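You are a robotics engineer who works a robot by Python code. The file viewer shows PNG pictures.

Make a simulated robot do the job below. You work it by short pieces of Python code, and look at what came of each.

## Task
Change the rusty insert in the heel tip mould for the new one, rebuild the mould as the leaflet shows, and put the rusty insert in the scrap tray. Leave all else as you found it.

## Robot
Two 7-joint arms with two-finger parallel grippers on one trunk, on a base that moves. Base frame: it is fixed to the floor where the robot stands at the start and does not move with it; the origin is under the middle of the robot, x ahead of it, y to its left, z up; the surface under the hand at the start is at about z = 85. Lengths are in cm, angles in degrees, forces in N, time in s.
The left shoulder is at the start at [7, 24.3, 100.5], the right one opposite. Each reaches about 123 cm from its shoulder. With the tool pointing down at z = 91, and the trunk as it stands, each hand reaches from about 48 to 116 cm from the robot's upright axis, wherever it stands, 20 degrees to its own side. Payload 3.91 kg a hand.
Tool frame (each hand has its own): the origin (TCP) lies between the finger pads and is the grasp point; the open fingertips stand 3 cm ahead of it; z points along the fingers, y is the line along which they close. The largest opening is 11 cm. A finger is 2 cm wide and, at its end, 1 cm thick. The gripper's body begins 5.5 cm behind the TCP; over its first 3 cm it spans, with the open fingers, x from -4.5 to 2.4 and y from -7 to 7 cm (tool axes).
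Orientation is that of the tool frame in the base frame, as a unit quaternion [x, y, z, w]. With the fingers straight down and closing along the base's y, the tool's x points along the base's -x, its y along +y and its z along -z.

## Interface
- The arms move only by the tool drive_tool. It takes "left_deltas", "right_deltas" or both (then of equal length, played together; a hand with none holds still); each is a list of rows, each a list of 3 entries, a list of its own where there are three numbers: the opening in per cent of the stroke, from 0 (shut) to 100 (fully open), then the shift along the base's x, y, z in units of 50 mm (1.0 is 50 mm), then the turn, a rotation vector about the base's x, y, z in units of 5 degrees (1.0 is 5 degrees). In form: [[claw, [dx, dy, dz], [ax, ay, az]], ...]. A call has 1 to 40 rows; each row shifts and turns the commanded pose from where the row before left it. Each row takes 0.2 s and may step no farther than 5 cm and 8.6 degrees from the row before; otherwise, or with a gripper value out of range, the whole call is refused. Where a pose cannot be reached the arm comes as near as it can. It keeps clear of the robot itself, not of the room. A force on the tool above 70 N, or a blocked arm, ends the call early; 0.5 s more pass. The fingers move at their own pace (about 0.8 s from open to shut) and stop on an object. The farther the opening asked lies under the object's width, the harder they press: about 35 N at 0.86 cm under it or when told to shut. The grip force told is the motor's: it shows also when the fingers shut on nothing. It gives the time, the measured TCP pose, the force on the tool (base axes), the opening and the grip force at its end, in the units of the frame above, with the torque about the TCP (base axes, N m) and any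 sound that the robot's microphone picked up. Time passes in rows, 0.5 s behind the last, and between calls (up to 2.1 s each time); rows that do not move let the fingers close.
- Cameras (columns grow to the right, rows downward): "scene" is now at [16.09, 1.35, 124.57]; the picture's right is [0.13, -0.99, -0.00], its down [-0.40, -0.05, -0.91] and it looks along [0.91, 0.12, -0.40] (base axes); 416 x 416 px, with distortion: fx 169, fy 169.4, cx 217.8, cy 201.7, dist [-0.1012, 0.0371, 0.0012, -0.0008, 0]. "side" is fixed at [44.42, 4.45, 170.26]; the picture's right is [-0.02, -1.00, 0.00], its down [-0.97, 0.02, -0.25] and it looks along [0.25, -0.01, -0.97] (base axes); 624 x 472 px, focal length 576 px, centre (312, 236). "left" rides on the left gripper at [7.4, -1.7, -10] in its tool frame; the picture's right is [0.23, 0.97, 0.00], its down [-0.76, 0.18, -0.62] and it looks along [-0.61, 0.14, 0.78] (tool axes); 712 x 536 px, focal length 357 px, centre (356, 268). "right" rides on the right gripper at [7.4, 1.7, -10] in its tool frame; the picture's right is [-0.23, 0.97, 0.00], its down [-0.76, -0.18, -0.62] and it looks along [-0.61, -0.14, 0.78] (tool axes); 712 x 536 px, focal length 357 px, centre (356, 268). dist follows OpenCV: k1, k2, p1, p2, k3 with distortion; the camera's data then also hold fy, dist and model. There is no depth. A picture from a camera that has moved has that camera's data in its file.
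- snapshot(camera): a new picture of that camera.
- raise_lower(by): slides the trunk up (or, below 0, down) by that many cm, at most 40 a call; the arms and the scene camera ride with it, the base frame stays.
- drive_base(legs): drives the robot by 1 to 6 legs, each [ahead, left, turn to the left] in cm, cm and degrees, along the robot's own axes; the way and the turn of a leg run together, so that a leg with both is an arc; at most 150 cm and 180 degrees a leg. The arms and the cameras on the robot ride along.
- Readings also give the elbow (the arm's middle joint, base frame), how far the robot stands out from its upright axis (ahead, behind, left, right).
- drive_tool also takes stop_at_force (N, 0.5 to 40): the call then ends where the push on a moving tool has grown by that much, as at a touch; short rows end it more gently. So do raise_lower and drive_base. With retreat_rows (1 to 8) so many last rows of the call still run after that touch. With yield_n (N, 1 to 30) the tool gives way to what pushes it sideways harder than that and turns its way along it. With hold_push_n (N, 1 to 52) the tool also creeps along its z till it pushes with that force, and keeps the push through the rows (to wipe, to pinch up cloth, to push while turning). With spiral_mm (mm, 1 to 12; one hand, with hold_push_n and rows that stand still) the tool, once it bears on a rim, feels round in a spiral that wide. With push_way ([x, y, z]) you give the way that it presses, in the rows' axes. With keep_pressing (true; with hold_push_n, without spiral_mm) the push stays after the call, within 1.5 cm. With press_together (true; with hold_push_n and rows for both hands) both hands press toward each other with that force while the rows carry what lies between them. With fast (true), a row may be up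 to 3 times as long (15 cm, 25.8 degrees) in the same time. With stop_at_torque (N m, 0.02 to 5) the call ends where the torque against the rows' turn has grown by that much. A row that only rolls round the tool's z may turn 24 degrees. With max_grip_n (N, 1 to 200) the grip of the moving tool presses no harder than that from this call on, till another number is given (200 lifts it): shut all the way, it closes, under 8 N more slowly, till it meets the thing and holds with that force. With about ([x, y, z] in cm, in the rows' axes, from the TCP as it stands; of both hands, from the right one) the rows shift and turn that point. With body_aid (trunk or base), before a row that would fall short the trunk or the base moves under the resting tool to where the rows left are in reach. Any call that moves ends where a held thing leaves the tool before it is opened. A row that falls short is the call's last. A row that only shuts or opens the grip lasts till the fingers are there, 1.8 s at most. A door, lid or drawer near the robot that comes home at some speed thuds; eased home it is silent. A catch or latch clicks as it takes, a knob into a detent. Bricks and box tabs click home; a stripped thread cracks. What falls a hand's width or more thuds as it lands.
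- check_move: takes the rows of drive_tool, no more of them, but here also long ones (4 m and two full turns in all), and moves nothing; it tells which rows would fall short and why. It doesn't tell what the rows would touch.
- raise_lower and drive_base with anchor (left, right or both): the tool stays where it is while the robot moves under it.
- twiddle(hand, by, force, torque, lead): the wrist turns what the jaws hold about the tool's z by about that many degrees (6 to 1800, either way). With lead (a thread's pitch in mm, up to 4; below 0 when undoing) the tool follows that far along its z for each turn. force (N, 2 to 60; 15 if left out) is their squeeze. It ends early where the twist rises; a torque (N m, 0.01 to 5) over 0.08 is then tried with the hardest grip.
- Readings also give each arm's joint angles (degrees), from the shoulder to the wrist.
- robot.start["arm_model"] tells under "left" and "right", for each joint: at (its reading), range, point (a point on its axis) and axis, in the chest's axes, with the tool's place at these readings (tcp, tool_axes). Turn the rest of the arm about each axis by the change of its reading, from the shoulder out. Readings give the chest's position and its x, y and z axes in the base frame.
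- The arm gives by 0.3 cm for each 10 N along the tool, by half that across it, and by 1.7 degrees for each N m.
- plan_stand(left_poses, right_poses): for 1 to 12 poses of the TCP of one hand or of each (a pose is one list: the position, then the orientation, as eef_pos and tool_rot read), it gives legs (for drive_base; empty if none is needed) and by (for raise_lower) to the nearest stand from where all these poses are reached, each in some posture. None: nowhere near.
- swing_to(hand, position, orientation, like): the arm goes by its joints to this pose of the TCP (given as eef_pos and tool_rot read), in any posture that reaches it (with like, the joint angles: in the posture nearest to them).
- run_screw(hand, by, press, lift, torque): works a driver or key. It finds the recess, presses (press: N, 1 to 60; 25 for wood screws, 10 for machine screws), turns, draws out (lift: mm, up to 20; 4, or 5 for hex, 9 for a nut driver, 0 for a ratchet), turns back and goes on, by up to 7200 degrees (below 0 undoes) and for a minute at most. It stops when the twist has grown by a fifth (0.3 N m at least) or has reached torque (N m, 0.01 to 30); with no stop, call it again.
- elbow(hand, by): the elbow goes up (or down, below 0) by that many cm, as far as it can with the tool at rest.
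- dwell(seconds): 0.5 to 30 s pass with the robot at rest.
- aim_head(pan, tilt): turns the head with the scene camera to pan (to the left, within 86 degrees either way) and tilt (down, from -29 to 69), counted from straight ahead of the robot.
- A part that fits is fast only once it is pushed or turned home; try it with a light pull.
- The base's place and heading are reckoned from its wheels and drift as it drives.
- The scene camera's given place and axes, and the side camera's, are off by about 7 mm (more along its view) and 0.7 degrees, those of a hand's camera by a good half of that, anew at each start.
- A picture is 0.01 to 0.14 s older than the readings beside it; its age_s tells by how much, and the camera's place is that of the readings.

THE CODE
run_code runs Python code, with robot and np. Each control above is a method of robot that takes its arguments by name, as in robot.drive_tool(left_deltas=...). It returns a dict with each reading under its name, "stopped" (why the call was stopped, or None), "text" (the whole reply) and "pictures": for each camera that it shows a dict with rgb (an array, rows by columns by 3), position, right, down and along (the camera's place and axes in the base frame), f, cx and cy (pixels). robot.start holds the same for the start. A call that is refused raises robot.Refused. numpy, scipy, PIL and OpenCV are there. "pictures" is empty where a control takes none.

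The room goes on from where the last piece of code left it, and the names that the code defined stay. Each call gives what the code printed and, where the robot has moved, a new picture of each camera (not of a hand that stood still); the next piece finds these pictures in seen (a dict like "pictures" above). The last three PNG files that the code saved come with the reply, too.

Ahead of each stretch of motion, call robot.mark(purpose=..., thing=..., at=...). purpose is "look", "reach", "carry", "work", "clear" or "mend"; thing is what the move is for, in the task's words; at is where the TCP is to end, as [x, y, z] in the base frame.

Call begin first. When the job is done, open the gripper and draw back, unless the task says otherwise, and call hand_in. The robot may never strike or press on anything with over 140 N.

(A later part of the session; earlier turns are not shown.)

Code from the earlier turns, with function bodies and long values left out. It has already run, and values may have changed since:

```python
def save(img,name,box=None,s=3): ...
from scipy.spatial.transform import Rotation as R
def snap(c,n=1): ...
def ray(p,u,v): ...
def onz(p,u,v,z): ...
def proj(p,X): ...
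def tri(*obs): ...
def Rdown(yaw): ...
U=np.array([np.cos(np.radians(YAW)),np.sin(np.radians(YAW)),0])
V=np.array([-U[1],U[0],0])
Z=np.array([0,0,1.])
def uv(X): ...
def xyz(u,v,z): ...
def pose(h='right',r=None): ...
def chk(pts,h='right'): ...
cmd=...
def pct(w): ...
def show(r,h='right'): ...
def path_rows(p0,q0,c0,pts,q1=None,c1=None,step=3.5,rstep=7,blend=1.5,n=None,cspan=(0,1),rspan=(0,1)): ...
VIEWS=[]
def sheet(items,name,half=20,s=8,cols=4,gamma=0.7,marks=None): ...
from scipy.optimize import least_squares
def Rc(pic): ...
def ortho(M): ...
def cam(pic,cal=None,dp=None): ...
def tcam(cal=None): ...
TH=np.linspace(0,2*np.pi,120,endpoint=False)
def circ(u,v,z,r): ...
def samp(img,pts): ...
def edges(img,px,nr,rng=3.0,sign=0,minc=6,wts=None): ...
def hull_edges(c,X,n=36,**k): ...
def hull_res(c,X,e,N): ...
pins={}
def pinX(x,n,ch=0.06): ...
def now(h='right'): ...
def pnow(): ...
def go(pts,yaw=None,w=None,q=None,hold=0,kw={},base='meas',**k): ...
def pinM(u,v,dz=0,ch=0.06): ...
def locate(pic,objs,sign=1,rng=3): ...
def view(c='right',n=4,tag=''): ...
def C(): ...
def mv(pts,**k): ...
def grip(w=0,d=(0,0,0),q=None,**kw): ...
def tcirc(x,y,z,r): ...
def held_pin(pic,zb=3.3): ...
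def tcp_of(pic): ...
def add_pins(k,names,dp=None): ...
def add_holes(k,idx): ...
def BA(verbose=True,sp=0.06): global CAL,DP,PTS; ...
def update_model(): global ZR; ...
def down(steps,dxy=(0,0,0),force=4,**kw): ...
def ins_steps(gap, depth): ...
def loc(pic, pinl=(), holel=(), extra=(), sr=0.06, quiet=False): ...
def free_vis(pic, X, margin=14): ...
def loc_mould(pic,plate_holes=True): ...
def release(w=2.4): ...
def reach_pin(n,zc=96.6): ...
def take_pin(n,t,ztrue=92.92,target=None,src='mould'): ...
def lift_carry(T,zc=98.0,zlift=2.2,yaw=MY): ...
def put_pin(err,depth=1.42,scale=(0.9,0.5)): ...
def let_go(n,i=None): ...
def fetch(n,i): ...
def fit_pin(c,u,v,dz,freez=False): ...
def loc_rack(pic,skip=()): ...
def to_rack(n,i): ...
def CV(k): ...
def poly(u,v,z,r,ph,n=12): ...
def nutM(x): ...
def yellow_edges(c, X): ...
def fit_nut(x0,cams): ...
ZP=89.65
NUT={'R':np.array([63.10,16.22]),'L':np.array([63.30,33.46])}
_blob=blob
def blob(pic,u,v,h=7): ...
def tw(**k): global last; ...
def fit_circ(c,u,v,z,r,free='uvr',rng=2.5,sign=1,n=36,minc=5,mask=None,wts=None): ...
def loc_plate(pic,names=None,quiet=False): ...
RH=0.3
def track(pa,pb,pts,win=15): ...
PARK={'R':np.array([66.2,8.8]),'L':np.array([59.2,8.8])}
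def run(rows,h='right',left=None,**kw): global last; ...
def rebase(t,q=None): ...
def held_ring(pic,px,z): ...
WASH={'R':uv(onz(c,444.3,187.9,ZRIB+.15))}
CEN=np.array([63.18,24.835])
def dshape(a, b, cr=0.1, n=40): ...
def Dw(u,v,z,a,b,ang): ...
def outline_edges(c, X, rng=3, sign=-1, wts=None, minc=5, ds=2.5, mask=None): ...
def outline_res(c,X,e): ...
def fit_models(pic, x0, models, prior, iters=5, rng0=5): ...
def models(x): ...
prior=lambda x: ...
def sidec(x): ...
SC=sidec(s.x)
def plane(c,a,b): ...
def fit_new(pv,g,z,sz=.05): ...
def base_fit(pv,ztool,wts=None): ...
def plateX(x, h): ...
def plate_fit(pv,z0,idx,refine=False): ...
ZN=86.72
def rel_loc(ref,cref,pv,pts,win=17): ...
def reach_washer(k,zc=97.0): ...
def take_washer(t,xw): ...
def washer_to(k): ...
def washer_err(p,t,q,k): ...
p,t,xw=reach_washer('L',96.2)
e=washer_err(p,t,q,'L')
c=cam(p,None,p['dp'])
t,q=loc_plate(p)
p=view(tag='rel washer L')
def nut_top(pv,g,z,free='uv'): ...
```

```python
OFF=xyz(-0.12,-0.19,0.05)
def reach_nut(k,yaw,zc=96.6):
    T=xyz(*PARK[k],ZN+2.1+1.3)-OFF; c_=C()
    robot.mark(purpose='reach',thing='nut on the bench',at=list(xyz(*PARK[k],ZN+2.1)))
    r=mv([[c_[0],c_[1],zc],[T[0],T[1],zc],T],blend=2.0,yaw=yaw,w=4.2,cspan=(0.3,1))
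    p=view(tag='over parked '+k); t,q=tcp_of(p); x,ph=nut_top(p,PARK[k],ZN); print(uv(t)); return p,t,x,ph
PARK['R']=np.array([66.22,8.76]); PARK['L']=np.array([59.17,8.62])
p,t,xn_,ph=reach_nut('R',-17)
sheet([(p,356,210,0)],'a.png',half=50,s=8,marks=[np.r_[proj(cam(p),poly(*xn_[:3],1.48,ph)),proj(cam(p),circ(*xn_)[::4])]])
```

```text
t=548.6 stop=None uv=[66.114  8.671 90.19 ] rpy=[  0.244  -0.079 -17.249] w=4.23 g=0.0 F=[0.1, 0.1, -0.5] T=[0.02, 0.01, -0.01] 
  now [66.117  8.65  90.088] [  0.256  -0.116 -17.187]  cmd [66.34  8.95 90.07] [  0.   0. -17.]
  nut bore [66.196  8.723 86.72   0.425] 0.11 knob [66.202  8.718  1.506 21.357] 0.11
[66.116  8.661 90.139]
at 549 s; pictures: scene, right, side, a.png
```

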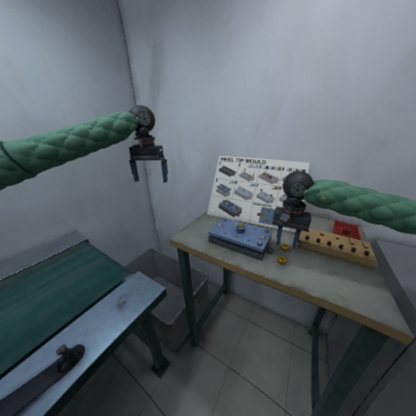

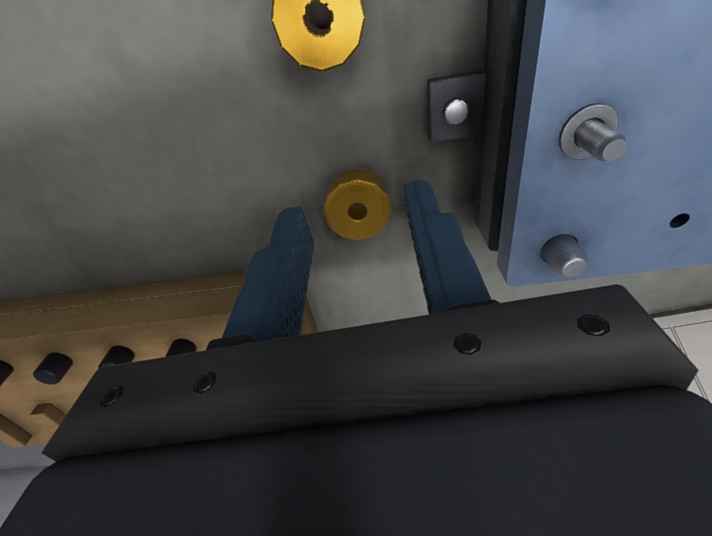

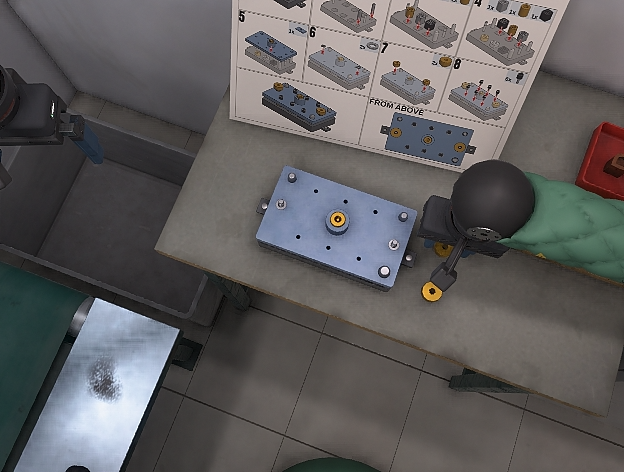

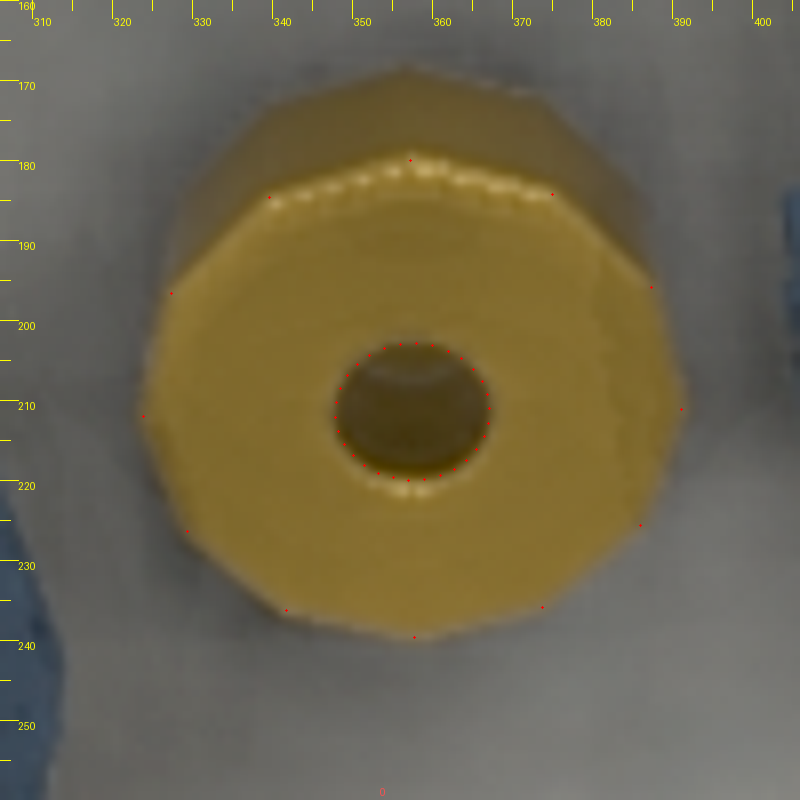

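```python
def take_nut(t,x,ph):
    d=xyz(x[0],x[1],ZN+2.08)-t; d[:2]*=0.8; cc=cmd['right'][2]
    yaw=-21.4+ph-15; cur=(cmd['right'][1]*Rdown(0).inv()).as_euler('xyz',degrees=True)[2]; dy=(yaw-cur+15)%30-15
    r=run([[cc,list(d*f/5),[0,0,dy*f/5]] for f in(.6,.4)]+[[0,[0,0,0],[0,0,0]]],max_grip_n=25)
    assert 2.6<r['right_width']<3.0
def nut_to(k,yaw,zc):
    robot.mark(purpose='carry',thing='nut onto its stud',at=list(xyz(*NUT[k],94.3)))
    T=xyz(*NUT[k],95.7)-xyz(-0.09,-0.2,0.03); c_=C()
    r=mv([[c_[0],c_[1],zc],[T[0],T[1],zc],T],blend=1.3,step=3.0,yaw=yaw,rspan=(0.15,0.9))
    p=view(tag='nut over '+k); t,q=loc_plate(p); return p,t,q
take_nut(t,xn_,ph)
p,t,q=nut_to('R',40,97.3)
x,ph=nut_top(p,uv(t)[:2],t[2]-2.08); print('nut in tool',q.inv().apply(xyz(*x[:3])-t),'err',NUT['R']-x[:2])
c=cam(p,None,p['dp'])
sheet([(p,356,208,0)],'a.png',half=56,s=8,marks=[np.r_[proj(c,circ(*NUT['R'],ZP+.15,.8)[::3]),proj(c,circ(*x)[::4]),proj(c,poly(*x[:3],1.48,ph))]])
```

```text
t=550.8 stop=None uv=[66.334  8.768 88.78 ] rpy=[ -0.098  -0.129 -15.401] w=2.72 g=21.0 F=[0.3, 0.5, -1.2] T=[0.0, -0.01, 0.03] 
t=554.2 stop=None uv=[62.962 16.276 95.73 ] rpy=[ 0.324 -0.116 39.515] w=2.72 g=21.5 F=[-0.3, 0.9, -0.3] T=[0.0, 0.04, -0.02] 
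  now [62.99  16.271 95.754] [ 0.327 -0.106 39.468]  cmd [63.17 16.42 95.67] [ 0.  0. 40.]
  using holes ['NR', 'NM', 'FR'] 0 pins
  seen tcp [63.007 16.26  95.755] dp [ 0.024 -0.023  0.013  0.014  0.004 -0.024] true-cmd [-0.163 -0.16   0.085] rms 0.56
  nut bore [63.136 16.431 93.675  0.425] 0.26 knob [63.164 16.49   1.46  23.364] 0.31
nut in tool [-0.207 -0.042  2.08 ] err [-0.056 -0.211]
at 554 s; pictures: scene, right, side, a.png
```

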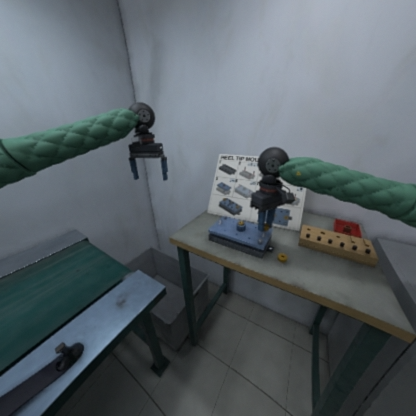

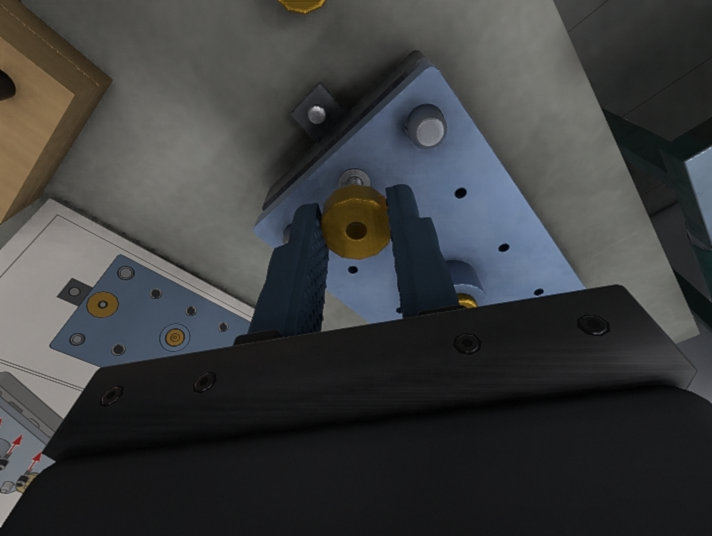

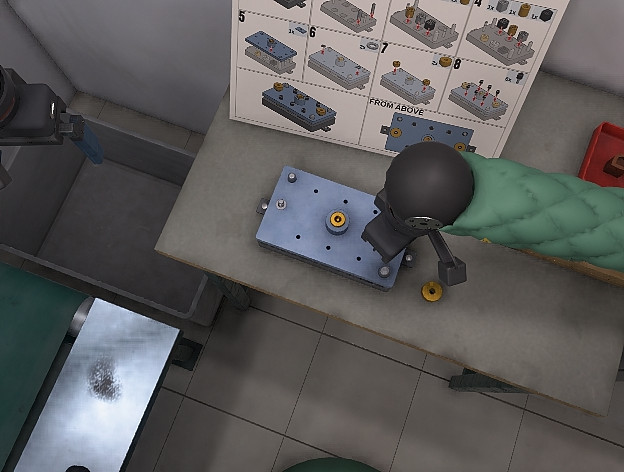

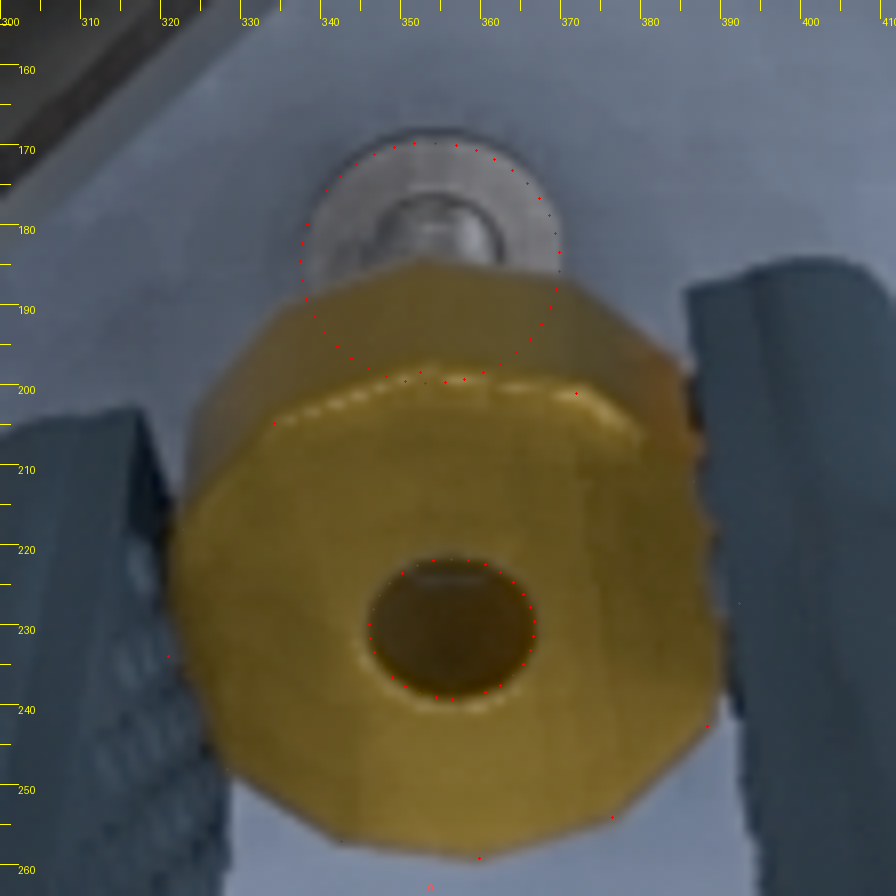

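```python
def nut_parts(x,dims):
    # x: top centre in the tool frame (3), tilt about x,y (deg), phase ; dims: R, knob height, bore r
    Rr,hk,rb=dims; Q=R.from_rotvec([x[3],x[4],0],degrees=True)
    a=np.radians(x[5])+np.arange(12)*np.pi/6; P_=np.stack([Rr*np.cos(a),Rr*np.sin(a),0*a],1)
    B=np.stack([rb*np.cos(TH),rb*np.sin(TH),0*TH],1)
    return Q.apply(P_+[0,0,.03])+x[:3],Q.apply(P_+[0,0,hk])+x[:3],Q.apply(B)+x[:3]
def nut_pose(pv,x0,dims=(1.5,1.17,.425),fd=False,side=0.62,tilt=5):
    c=dict(tcam()); c['rgb']=pv['rgb']; best=None
    for ph in(0,6,12,18,24):
        y=np.r_[x0,0,0,ph,dims]
        for it in range(5):
            T_,B_,O_=nut_parts(y[:6],y[6:]); rg=4 if it<2 else 2
            e1=outline_edges(c,T_,rng=rg,wts=(-.5,-.2,.7),minc=6,ds=1.5,mask=lambda px,N:N[:,1]>side)
            e2=outline_edges(c,B_,rng=rg,wts=(-.6,-.1,.7),minc=4,ds=1.5,mask=lambda px,N:N[:,1]<-side)
            e3=outline_edges(c,O_,rng=rg,sign=1,minc=5,ds=1.5)
            def f(y):
                T_,B_,O_=nut_parts(y[:6],y[6:])
                return np.r_[outline_res(c,T_,e1)/.3,outline_res(c,B_,e2)/.3,outline_res(c,O_,e3)/.3,y[3:5]/tilt,(y[6:]-dims)/(1 if fd else 1e-3),(y[2]-x0[2])/(.01 if fd else .2)]
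            s=least_squares(f,y,loss='soft_l1'); y=s.x
        cst=np.mean(s.fun**2)
        if best is None or cst<best[0]: best=(cst,y)
    y=best[1]; y[5]%=30; print('  ',pv['tag'],y,round(.3*np.sqrt(best[0]),2)); return y
tag={pv['tag']:k for k,pv in enumerate(VIEWS)}
y1=nut_pose(VIEWS[tag['nutL 1']],[0,0,94.078-92.017],fd=True,side=.3,tilt=.1)
y2=nut_pose(VIEWS[tag['nutL 2']],[0,0,94.465-92.218],fd=True,side=.3,tilt=.1)
DIM=tuple((y1[6:]+y2[6:])/2)
for tg in('nutL 1','nutL lifted','nutR lifted','over parked R','nut over R'):
    y=nut_pose(VIEWS[tag[tg]],[0,0,3.4] if 'parked' in tg else [-.05,0,2.1],DIM)
sheet([(p,356,218,0)],'a.png',half=50,s=9,marks=[proj(tcam(),np.concatenate(nut_parts(y[:6],y[6:])))])
```

```text
nutL 1 [-0.072  0.035  2.061  0.023  0.046  7.498  1.485  1.147  0.426] 0.14
   nutL 2 [ 0.011  0.039  2.247  0.059 -0.016  8.077  1.477  1.143  0.428] 0.25
   nutL 1 [-0.057  0.042  2.031  0.19   0.355  7.779  1.481  1.145  0.427] 0.13
   nutL lifted [-0.038 -0.004  2.07  -0.518  0.311  7.005  1.481  1.145  0.428] 0.17
   nutR lifted [-0.087  0.005  2.101  0.38   0.377  7.938  1.481  1.145  0.428] 0.12
   over parked R [ 0.022  0.064  3.23   0.572 -0.263 11.679  1.482  1.145  0.426] 0.14
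   nut over R [-0.007  0.004  1.752 -0.302  0.53   7.448  1.481  1.145  0.427] 0.12
at 554 s; pictures: a.png
```

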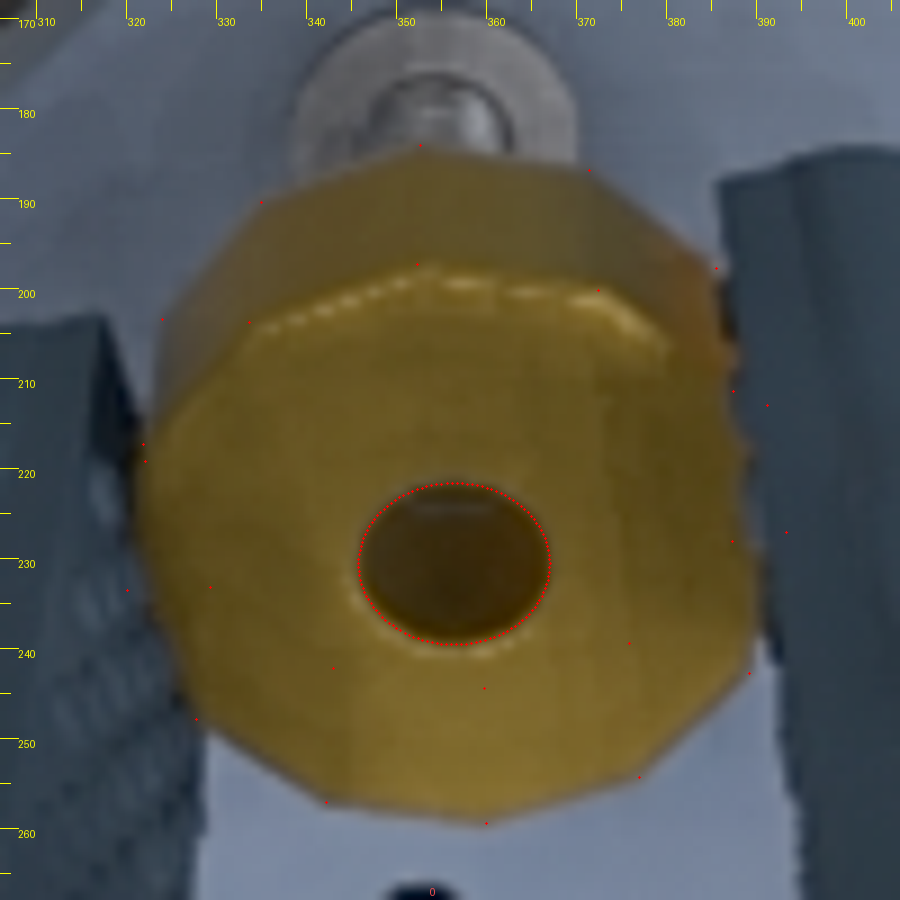

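```python
def nut_err(y,t,q,k):
    Q=R.from_rotvec([y[3],y[4],0],degrees=True); b=t+q.apply(y[:3]+Q.apply([0,0,1.87])); e=xyz(*(NUT[k]-uv(b)[:2]),0); print('  nut bottom',uv(b),'err',uv(e)); return e,b
e,b=nut_err(y,t,q,'R')
r=down([0.45,0.35]+[0.12]*4+[0.2,0.15]+[0.08]*7,dxy=e*0.8,force=3.5)
p=view(tag='nut on R'); t,q=loc_plate(p); y=nut_pose(p,[0,0,1.75],DIM); e,b=nut_err(y,t,q,'R'); print('top',t[2]-y[2])
```

```text
nut bottom [62.974 16.275 92.134] err [ 0.106 -0.055  0.   ]
t=556.6 stop=stopped in row 10 (right hand): the force on the tool changed by as much as was asked; the commanded pose now lies on the row's line, as far along as the tool got uv=[63.06  16.163 94.14 ] rpy=[ 0.578 -0.085 39.407] w=2.72 g=21.2 F=[-0.7, 3.5, -0.4] T=[0.06, 0.07, 0.02] 
  now [63.086 16.154 94.088] [ 0.509 -0.176 39.502]  cmd [63.255 16.376 94.064] [ 0.  0. 40.]
  using holes ['NR', 'NM', 'FR'] 0 pins
  seen tcp [63.101 16.142 94.154] dp [ 0.02  -0.026  0.04   0.009  0.003 -0.034] true-cmd [-0.154 -0.234  0.091] rms 0.5
   nut on R [0.008 0.016 1.728 0.049 0.621 7.642 1.481 1.145 0.427] 0.13
  nut bottom [63.052 16.15  90.556] err [0.028 0.07  0.   ]
top 92.42579172899107
at 557 s; pictures: scene, right, side
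```

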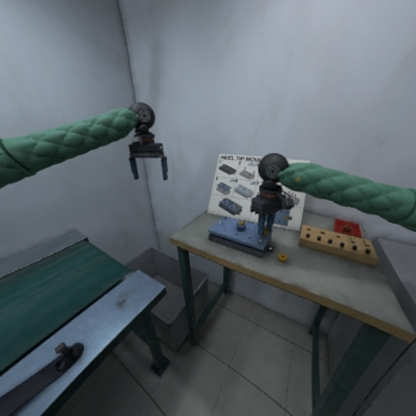

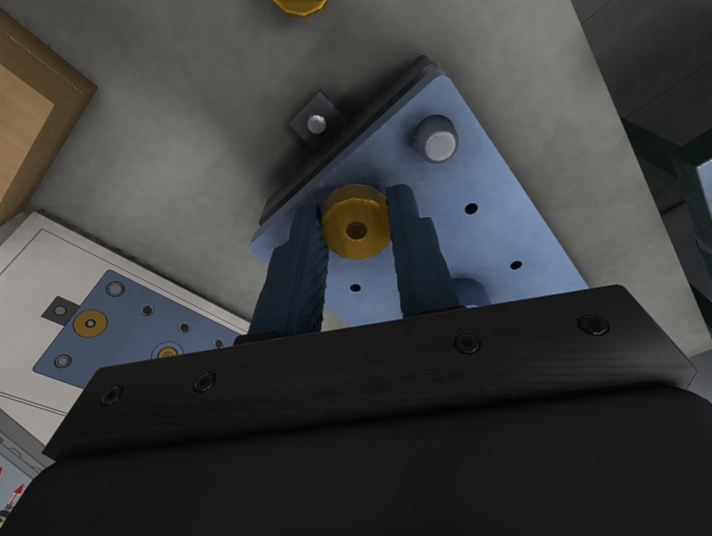

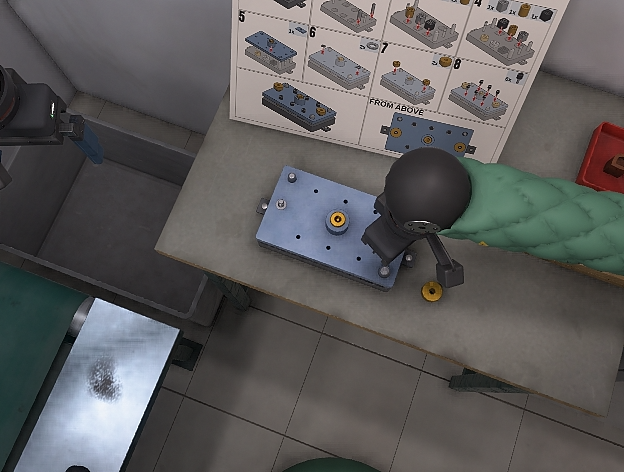

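```python
cc=cmd['right'][2]
r=run([[cc,list(xyz(0.02,0.1,0)/5),[-0.3/5,0,0]]])
r=down([0.1]+[0.06]*6,force=4)
p=view(tag='nut on R2'); t,q=loc_plate(p); y=nut_pose(p,[0,0,1.75],DIM); e,b=nut_err(y,t,q,'R'); print('top',t[2]-y[2])
```

```text
t=557.0 stop=None uv=[63.055 16.204 94.12 ] rpy=[ 0.185  0.177 39.516] w=2.72 g=21.4 F=[-1.1, 0.9, 0.0] T=[0.04, 0.04, 0.03] 
t=558.3 stop=stopped in row 4 (right hand): the force on the tool changed by as much as was asked; the commanded pose now lies on the row's line, as far along as the tool got uv=[63.145 16.358 93.97 ] rpy=[ 0.185  0.177 39.516] w=2.72 g=21.1 F=[-1.5, 1.1, 0.8] T=[0.04, -0.03, 0.02] 
  now [63.1   16.257 94.014] [ 0.208  0.075 39.494]  cmd [63.275 16.476 93.942] [-0.23   0.193 40.   ]
  using holes ['NR', 'NM', 'FR'] 0 pins
  seen tcp [63.104 16.195 94.033] dp [-0.058 -0.098  0.041  0.006  0.001 -0.033] true-cmd [-0.17  -0.282  0.091] rms 0.49
   nut on R2 [0.007 0.014 1.732 0.051 0.391 7.356 1.481 1.145 0.427] 0.13
  nut bottom [63.07  16.186 90.431] err [0.01  0.034 0.   ]
top 92.30076904171432
at 558 s; pictures: scene, side
```

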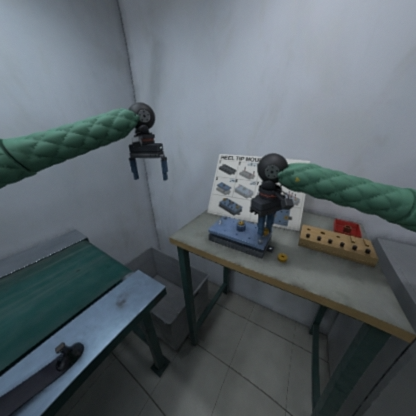

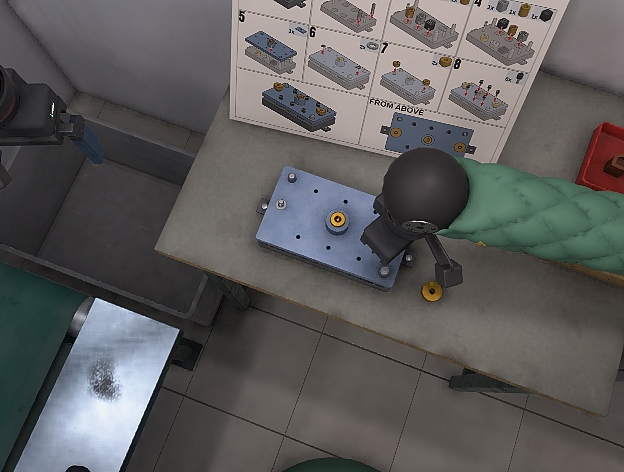

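```python
robot.mark(purpose='work',thing='screw on the right nut',at=list(xyz(*NUT['R'],93.8)))
def roll_rows(deg,c,step=20):
    ax=cmd['right'][1].apply([0,0,1]); n=int(np.ceil(abs(deg)/step))+1
    f=np.diff(0.4*np.linspace(0,1,n+1)+0.6*(3*np.linspace(0,1,n+1)**2-2*np.linspace(0,1,n+1)**3))
    return [[c,[0,0,0],list(ax*deg*k/5)] for k in f]
r=run([[0,list(xyz(0,0.03,-0.15)/5),[0,0,0]]]+roll_rows(150,0,17),stop_at_torque=0.2); pnow()
p=view(tag='nut R stroke1'); t,q=loc_plate(p); y=nut_pose(p,[0,0,1.75],DIM); e,b=nut_err(y,t,q,'R'); print('top',t[2]-y[2])
```

```text
t=560.9 stop=None uv=[63.112 16.388 93.92 ] rpy=[  -0.17    -0.441 -109.79 ] w=2.72 g=20.9 F=[-5.6, 0.3, 2.3] T=[0.01, 0.25, 0.03] 
  now [63.073 16.129 94.055] [  -0.097   -0.48  -109.91 ]  cmd [63.275 16.506 93.792] [   0.103   -0.282 -110.   ]
  using holes ['NR', 'FR'] 0 pins
  seen tcp [63.068 16.293 93.95 ] dp [-0.01   0.041 -0.038  0.002  0.003  0.003] true-cmd [-0.207 -0.214  0.158] rms 0.51
   nut R stroke1 [-0.027 -0.016  1.815 -0.638  0.321  7.177  1.481  1.145  0.437] 0.45
  nut bottom [63.067 16.245 90.266] err [ 0.013 -0.025  0.   ]
top 92.13549786765331
at 561 s; pictures: scene, right, side
```

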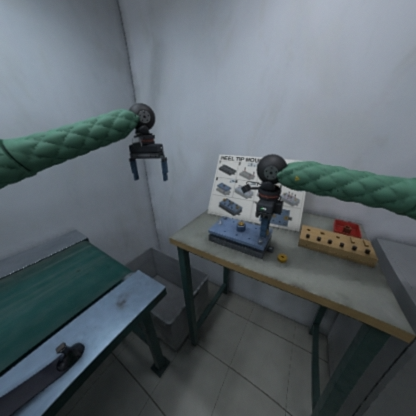

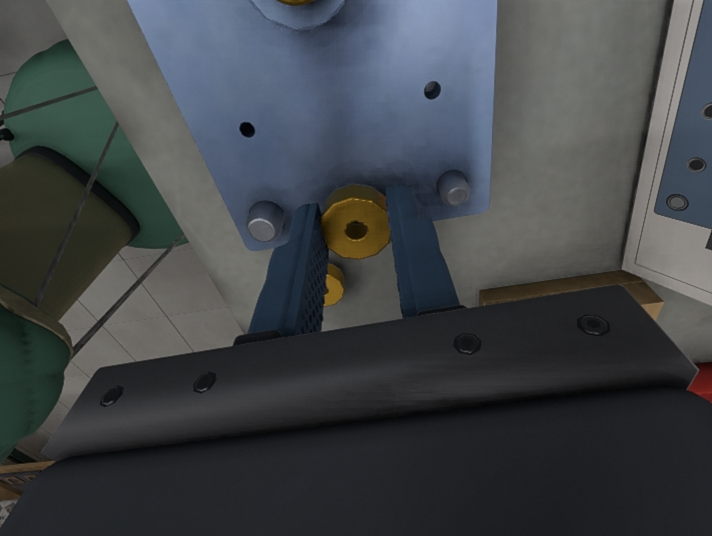

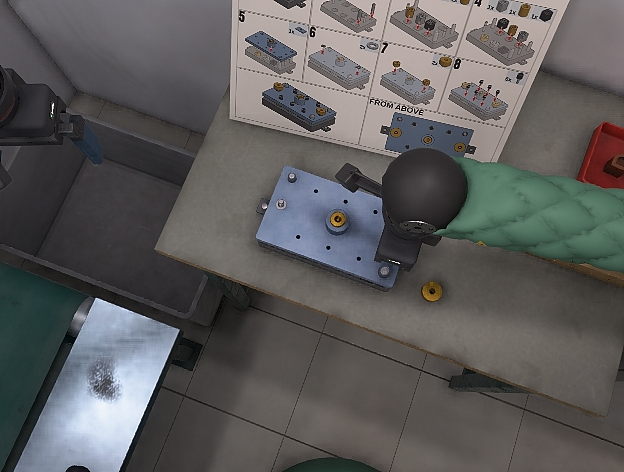

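```python
cw=pct(3.7)
rows=[[cw,[0,0,0],[0,0,0]],[cw,list(xyz(-0.03,-0.04,0.36)/5),[0,0,0]]]+roll_rows(-150,cw,17)
r=run(rows); pnow()
p=view(tag='nut R back'); t,q=loc_plate(p); y=nut_pose(p,[0,0,2.1],DIM,side=.3); print('top',t[2]-y[2])
d=xyz(*NUT['R'],0)-t; d[2]=0; print('centre err',uv(d))
```

```text
t=564.7 stop=None uv=[63.063 16.293 94.15 ] rpy=[-0.216  0.078 39.77 ] w=3.74 g=0.0 F=[0.2, -0.5, 0.2] T=[-0.03, -0.05, 0.0] 
  now [63.107 16.278 94.28 ] [-0.2    0.046 39.738]  cmd [63.245 16.466 94.152] [-0.23   0.193 40.   ]
  using holes ['NR', 'NM', 'FR'] 0 pins
  seen tcp [63.113 16.21  94.208] dp [-0.001 -0.08  -0.007  0.012  0.004 -0.057] true-cmd [-0.131 -0.256  0.056] rms 0.55
   nut R back [ 0.032  0.058  1.979 -0.111 -0.049  7.14   1.481  1.145  0.427] 0.16
top 92.2286480514516
centre err [-0.033  0.01   0.   ]
at 565 s; pictures: scene, right, side
```

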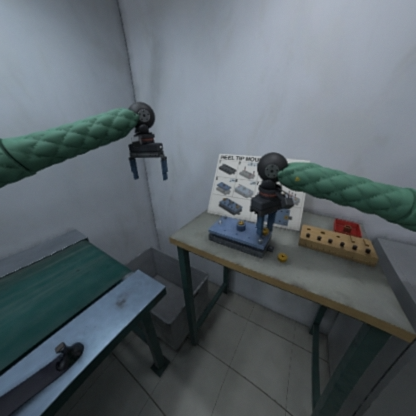

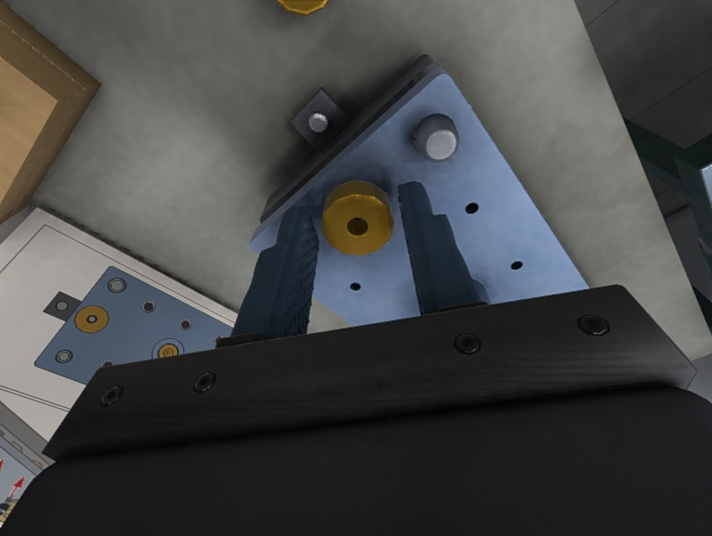

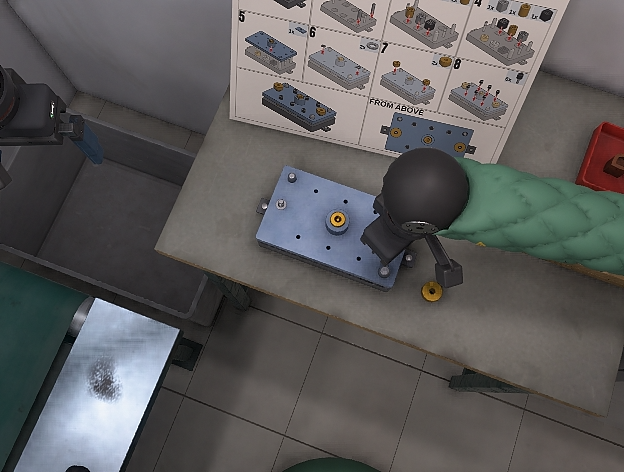

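```python
r=grip(0,max_grip_n=200)
r=tw(by=1800,force=15,torque=0.6,lead=1.25)
print(r['text'][-400:])
p=view(tag='nut R tw1'); t,q=loc_plate(p); y=nut_pose(p,[0,0,2.0],DIM,side=.3); print('top',t[2]-y[2])
```

```text
t=565.2 stop=None uv=[63.02 16.32 94.12] rpy=[-0.176  0.186 39.878] w=2.87 g=34.7 F=[-2.7, 2.4, -0.5] T=[0.02, 0.03, 0.03] {'left_mean force': [-0.13, -0.41, 0.09], 'right_mean force': [-1.26, 1.24, 0.21]}
t=627.5 stop=None uv=[63.051 16.268 93.77 ] rpy=[ 0.243 -0.406 90.161] w=4.57 g=0.0 F=[-0.4, -1.4, -0.5] T=[0.01, 0.02, 0.05] {'left_mean force': [0.09, 0.07, -0.19], 'right_mean force': [0.03, -0.11, -0.38]}
['right_mean force: [0.03, -0.11, -0.38]', 'right_joint angles: [85.5, 37.1, -68.3, 117.3, -84.5, 107.9, 170.1]', 'fingers rolled: 1210.0', 'strokes: 7']
  now [62.98  16.264 93.81 ] [ 0.185 -0.5   90.192]  cmd [63.136 16.456 93.74 ] [ 0.185 -0.5   90.192]
right_joint angles: [85.5, 37.1, -68.3, 117.3, -84.5, 107.9, 170.1]
right_elbow: [52.08, -54.25, 97.18]
trunk travel left (down, up): [-44.1, 49.9]
robot x, y, heading: [-0.05, 0.1, -0.2]
stands out: [78.7, 27.0, 76.2, 63.0]
chest position: [0.87, 0.19, 99.32]
chest axes: [[1.0, 0.0, -0.0094], [0.0, 1.0, -0.0016], [0.0094, 0.0016, 1.0]]
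head pan, tilt: [7.6, 23.3]
fingers rolled: 1210.0
strokes: 7
  using holes ['NR'] 0 pins
  seen tcp [63.127 16.177 93.815] dp [ 0.072 -0.123  0.025  0.001 -0.    -0.   ] true-cmd [-0.008 -0.279  0.075] rms 0.47
   nut R tw1 [ 0.016  0.035  1.993  1.212  0.344 22.536  1.481  1.145  0.442] 0.48
top 91.82156271608403
at 627 s; pictures: scene, right, side
```

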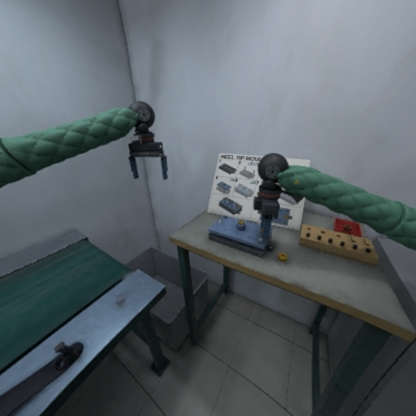

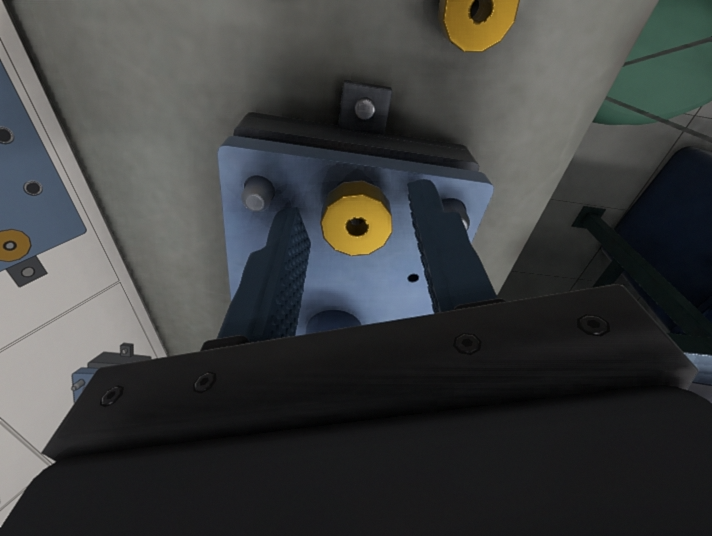

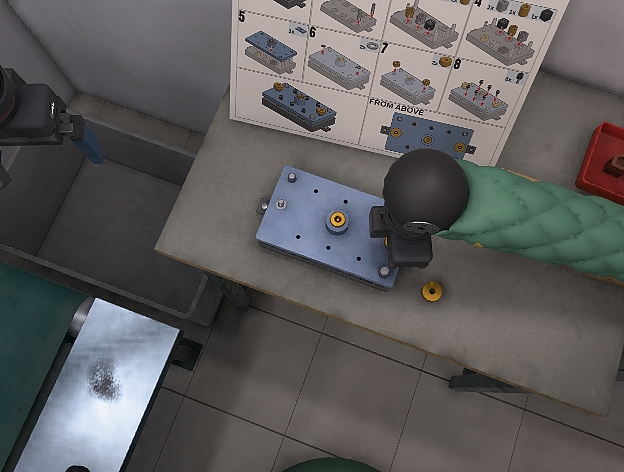

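```python
r=tw(by=900,force=15,torque=0.6,lead=1.25)
p=view(tag='nut R tw2'); t,q=loc_plate(p); y=nut_pose(p,[0,0,2.0],DIM,side=.3); print('top',t[2]-y[2])
```

```text
t=692.8 stop=the twist at the wrist rose to the torque asked for uv=[63.132 16.31  93.6  ] rpy=[  -0.062    0.509 -140.739] w=4.25 g=0.1 F=[0.8, -0.4, -0.1] T=[0.02, 0.0, 0.03] {'left_mean force': [-0.08, -0.44, -0.01], 'right_mean force': [-0.26, 0.39, 0.29]}
['right_mean force: [-0.26, 0.39, 0.29]', 'right_joint angles: [81.0, 35.6, -63.1, 117.6, -87.4, 111.9, 41.4]', 'fingers rolled: 770.0', 'strokes: 7', 'stopped: the twist at the wrist rose to the torque asked for']
  now [63.052 16.063 93.541] [  -0.054    0.467 -140.787]  cmd [63.212 16.377 93.52 ] [  -0.054    0.472 -140.79 ]
  using holes ['NR', 'NM', 'FR'] 0 pins
  seen tcp [63.042 16.317 93.246] dp [ 0.002  0.139 -0.32  -0.156  0.022 -0.173] true-cmd [-0.17  -0.06  -0.274] rms 1.91
   nut R tw2 [-0.023 -0.043  1.908  0.244 -2.223  3.354  1.481  1.145  0.437] 0.34
top 91.33843182541389
at 693 s; pictures: scene, right, side
```

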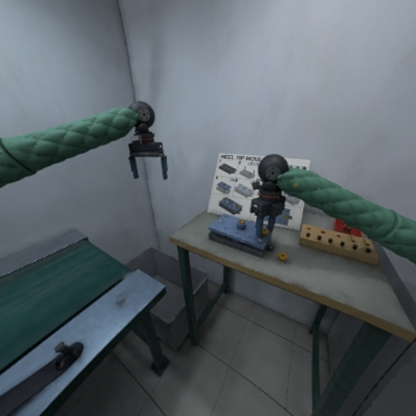

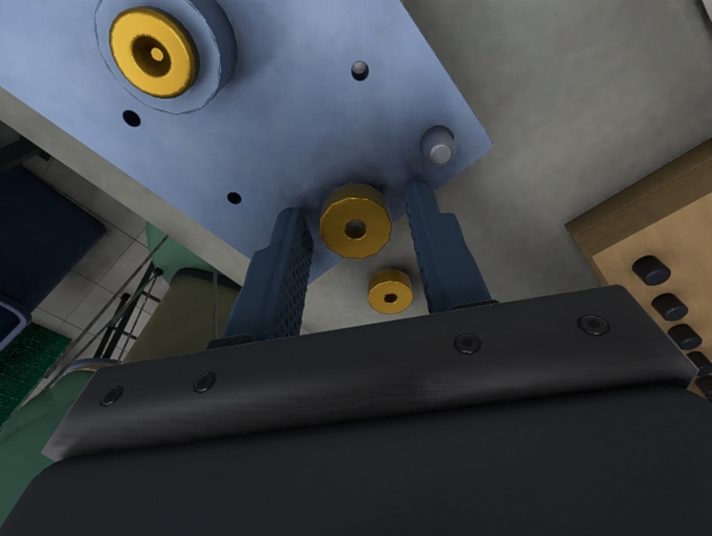

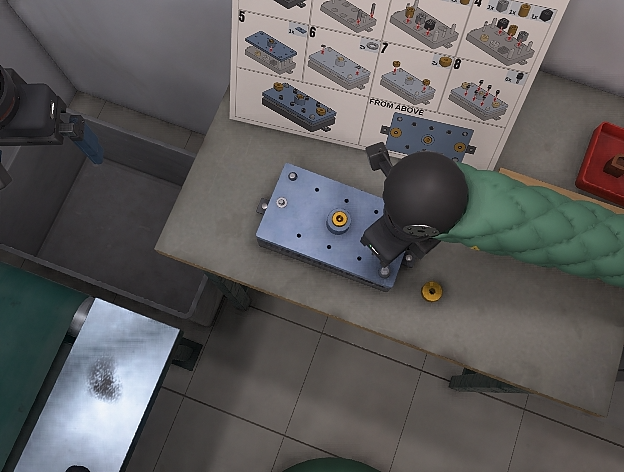

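```python
def plate_world(pv,names,x0=(0,0,0,0,0,0)):
    # plate pose (shift, rotvec about u,v,z through its centre) with the view's pose held
    c=cam(pv,None,pv.get('dpw')); x=np.array(x0,float); O=xyz(*CEN,ZP)
    def M(x,X): return R.from_rotvec(x[3]*U+x[4]*V+x[5]*Z,degrees=True).apply(X-O)+O+xyz(*x[:3])
    objs=[(circ(*pins[n],ZP,RH),1) for n in names]
    for it in range(6):
        E=[hull_edges(c,M(x,X),sign=s_,rng=7 if it<3 else 2.5) for X,s_ in objs]
        s=least_squares(lambda x:np.concatenate([hull_res(c,M(x,X),*e)/.3 for (X,_),e in zip(objs,E)]+[x[:2]/.1,[x[4]/.3,x[5]/.4]]),x,loss='soft_l1'); x=s.x
    print('plate',x,round(.3*np.sqrt(np.mean(s.fun**2)),2)); return x
plate_world(p,['NR','NM','FR'],(0,0,.3,2,0,0))
S4=snap('side',8)
for n,px in dict(NL=(298,236),FL=(316.5,190),NM=(329,247),FM=(346,201)).items():
    a=_blob(S4,*px,5); print(n,a,proj(SC,xyz(*pins[n],ZP)),[ (z,uv(onz(SC,*a,z))[:2]-pins[n]) for z in(ZP,ZP+.5)])
sn=snap('scene',8); save(sn['rgb'],'a.png',(200,205,290,270),12); save(S4['rgb'],'b.png',(245,150,435,300),6)
print(tcp_of(p)[0][2]-y[2])
```

```text
plate [ 0.019 -0.125  0.485  2.569 -1.365  0.181] 0.33
NL [298.927 235.715] [298.211 236.628] [(89.65, array([ 0.167, -0.046])), (90.15, array([ 0.042, -0.102]))]
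FL [316.953 189.847] [316.166 191.201] [(89.65, array([ 0.242, -0.034])), (90.15, array([ 0.07 , -0.089]))]
NM [329.051 247.031] [328.205 247.555] [(89.65, array([ 0.118, -0.085])), (90.15, array([-0.006, -0.112]))]
FM [346.643 200.876] [345.627 201.692] [(89.65, array([ 0.173, -0.095])), (90.15, array([ 0.003, -0.122]))]
91.65814469157758
at 693 s; pictures: a.png, b.png
```

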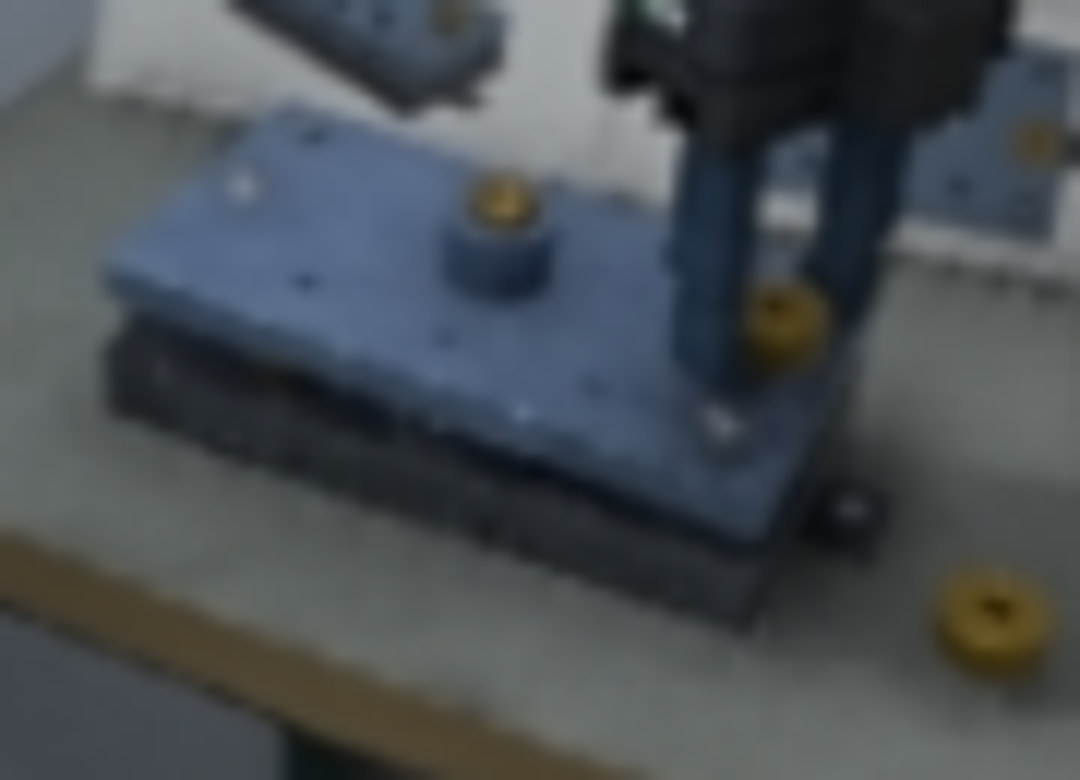

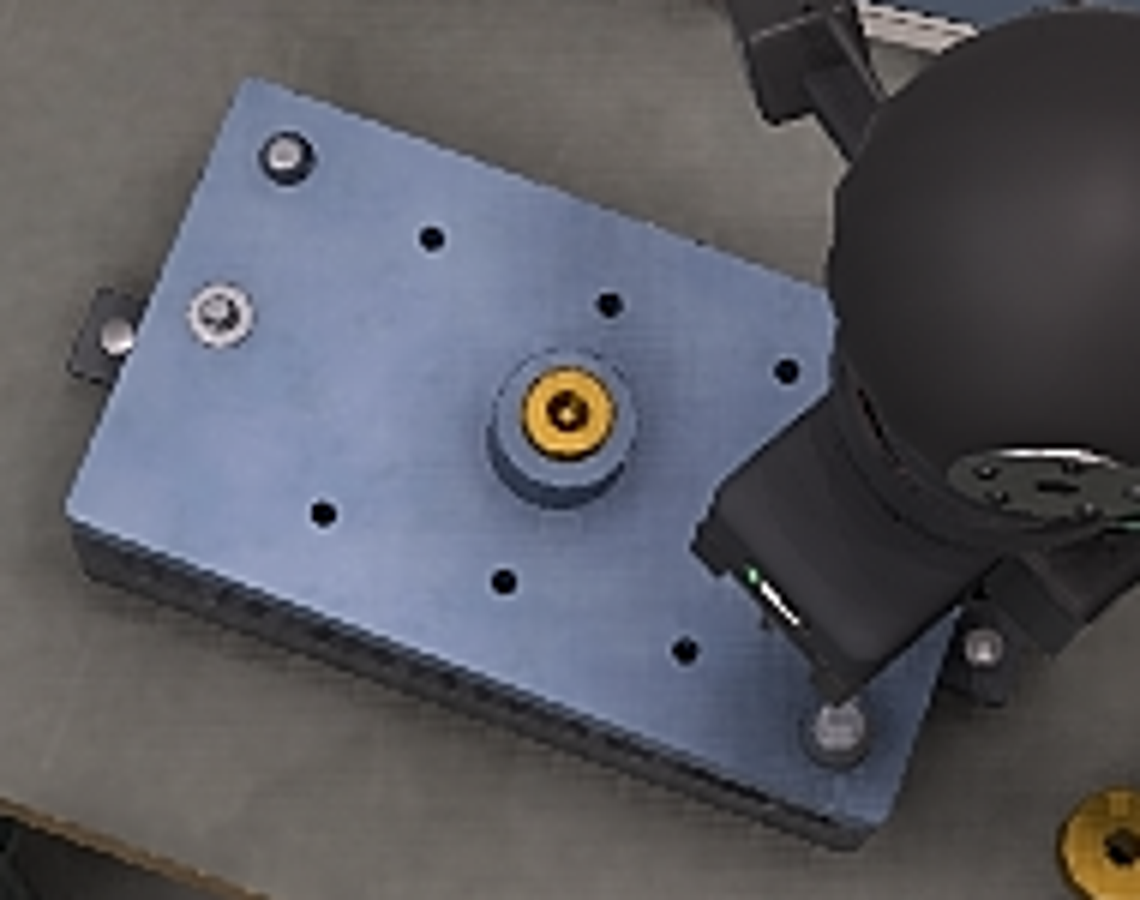

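```python
robot.mark(purpose='mend',thing='back off the right nut so the top plate lies flat',at=list(C()+Z*0.15))
r=tw(by=-450,force=20,torque=1.5,lead=-1.25)
p=view(tag='nut R backed'); t,q=loc_plate(p); y=nut_pose(p,[0,0,2.0],DIM,side=.3); print('top',t[2]-y[2])
S4=snap('side',8)
for n,px in dict(NL=(298,237),FL=(316.5,191),NM=(329,247),FM=(346,201)).items():
    a=_blob(S4,*px,5); print(n,a-proj(SC,xyz(*pins[n],ZP)))
sn=snap('scene',8); save(sn['rgb'],'a.png',(200,205,290,270),12); save(S4['rgb'],'b.png',(245,150,435,300),6)
```

```text
t=727.7 stop=None uv=[63.024 16.31  93.63 ] rpy=[  0.664  -0.071 -49.799] w=4.33 g=0.1 F=[-0.4, 0.3, 0.7] T=[0.03, -0.02, -0.01] {'left_mean force': [-0.52, -0.1, -0.05], 'right_mean force': [-0.21, 0.43, 0.32]}
['right_mean force: [-0.21, 0.43, 0.32]', 'right_joint angles: [80.4, 35.5, -62.7, 117.8, -87.8, 112.1, -49.4]', 'fingers rolled: -450.0', 'strokes: 4']
  now [63.182 16.035 93.733] [  0.589  -0.155 -49.929]  cmd [63.223 16.363 93.632] [  0.589  -0.155 -49.929]
  using holes ['NR', 'FR', 'FM'] 0 pins
  seen tcp [62.97  16.267 93.657] dp [-0.09   0.136 -0.025  0.006 -0.004 -0.002] true-cmd [-0.253 -0.096  0.025] rms 0.46
   nut R backed [-0.05   0.013  1.873  0.013 -0.218  7.573  1.481  1.145  0.427] 0.2
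top 91.78361103947945
NL [-0.029  0.257]
FL [-0.096 -0.14 ]
NM [0.081 0.239]
FM [ 0.19  -0.024]
at 728 s; pictures: scene, right, side, a.png, b.png
```

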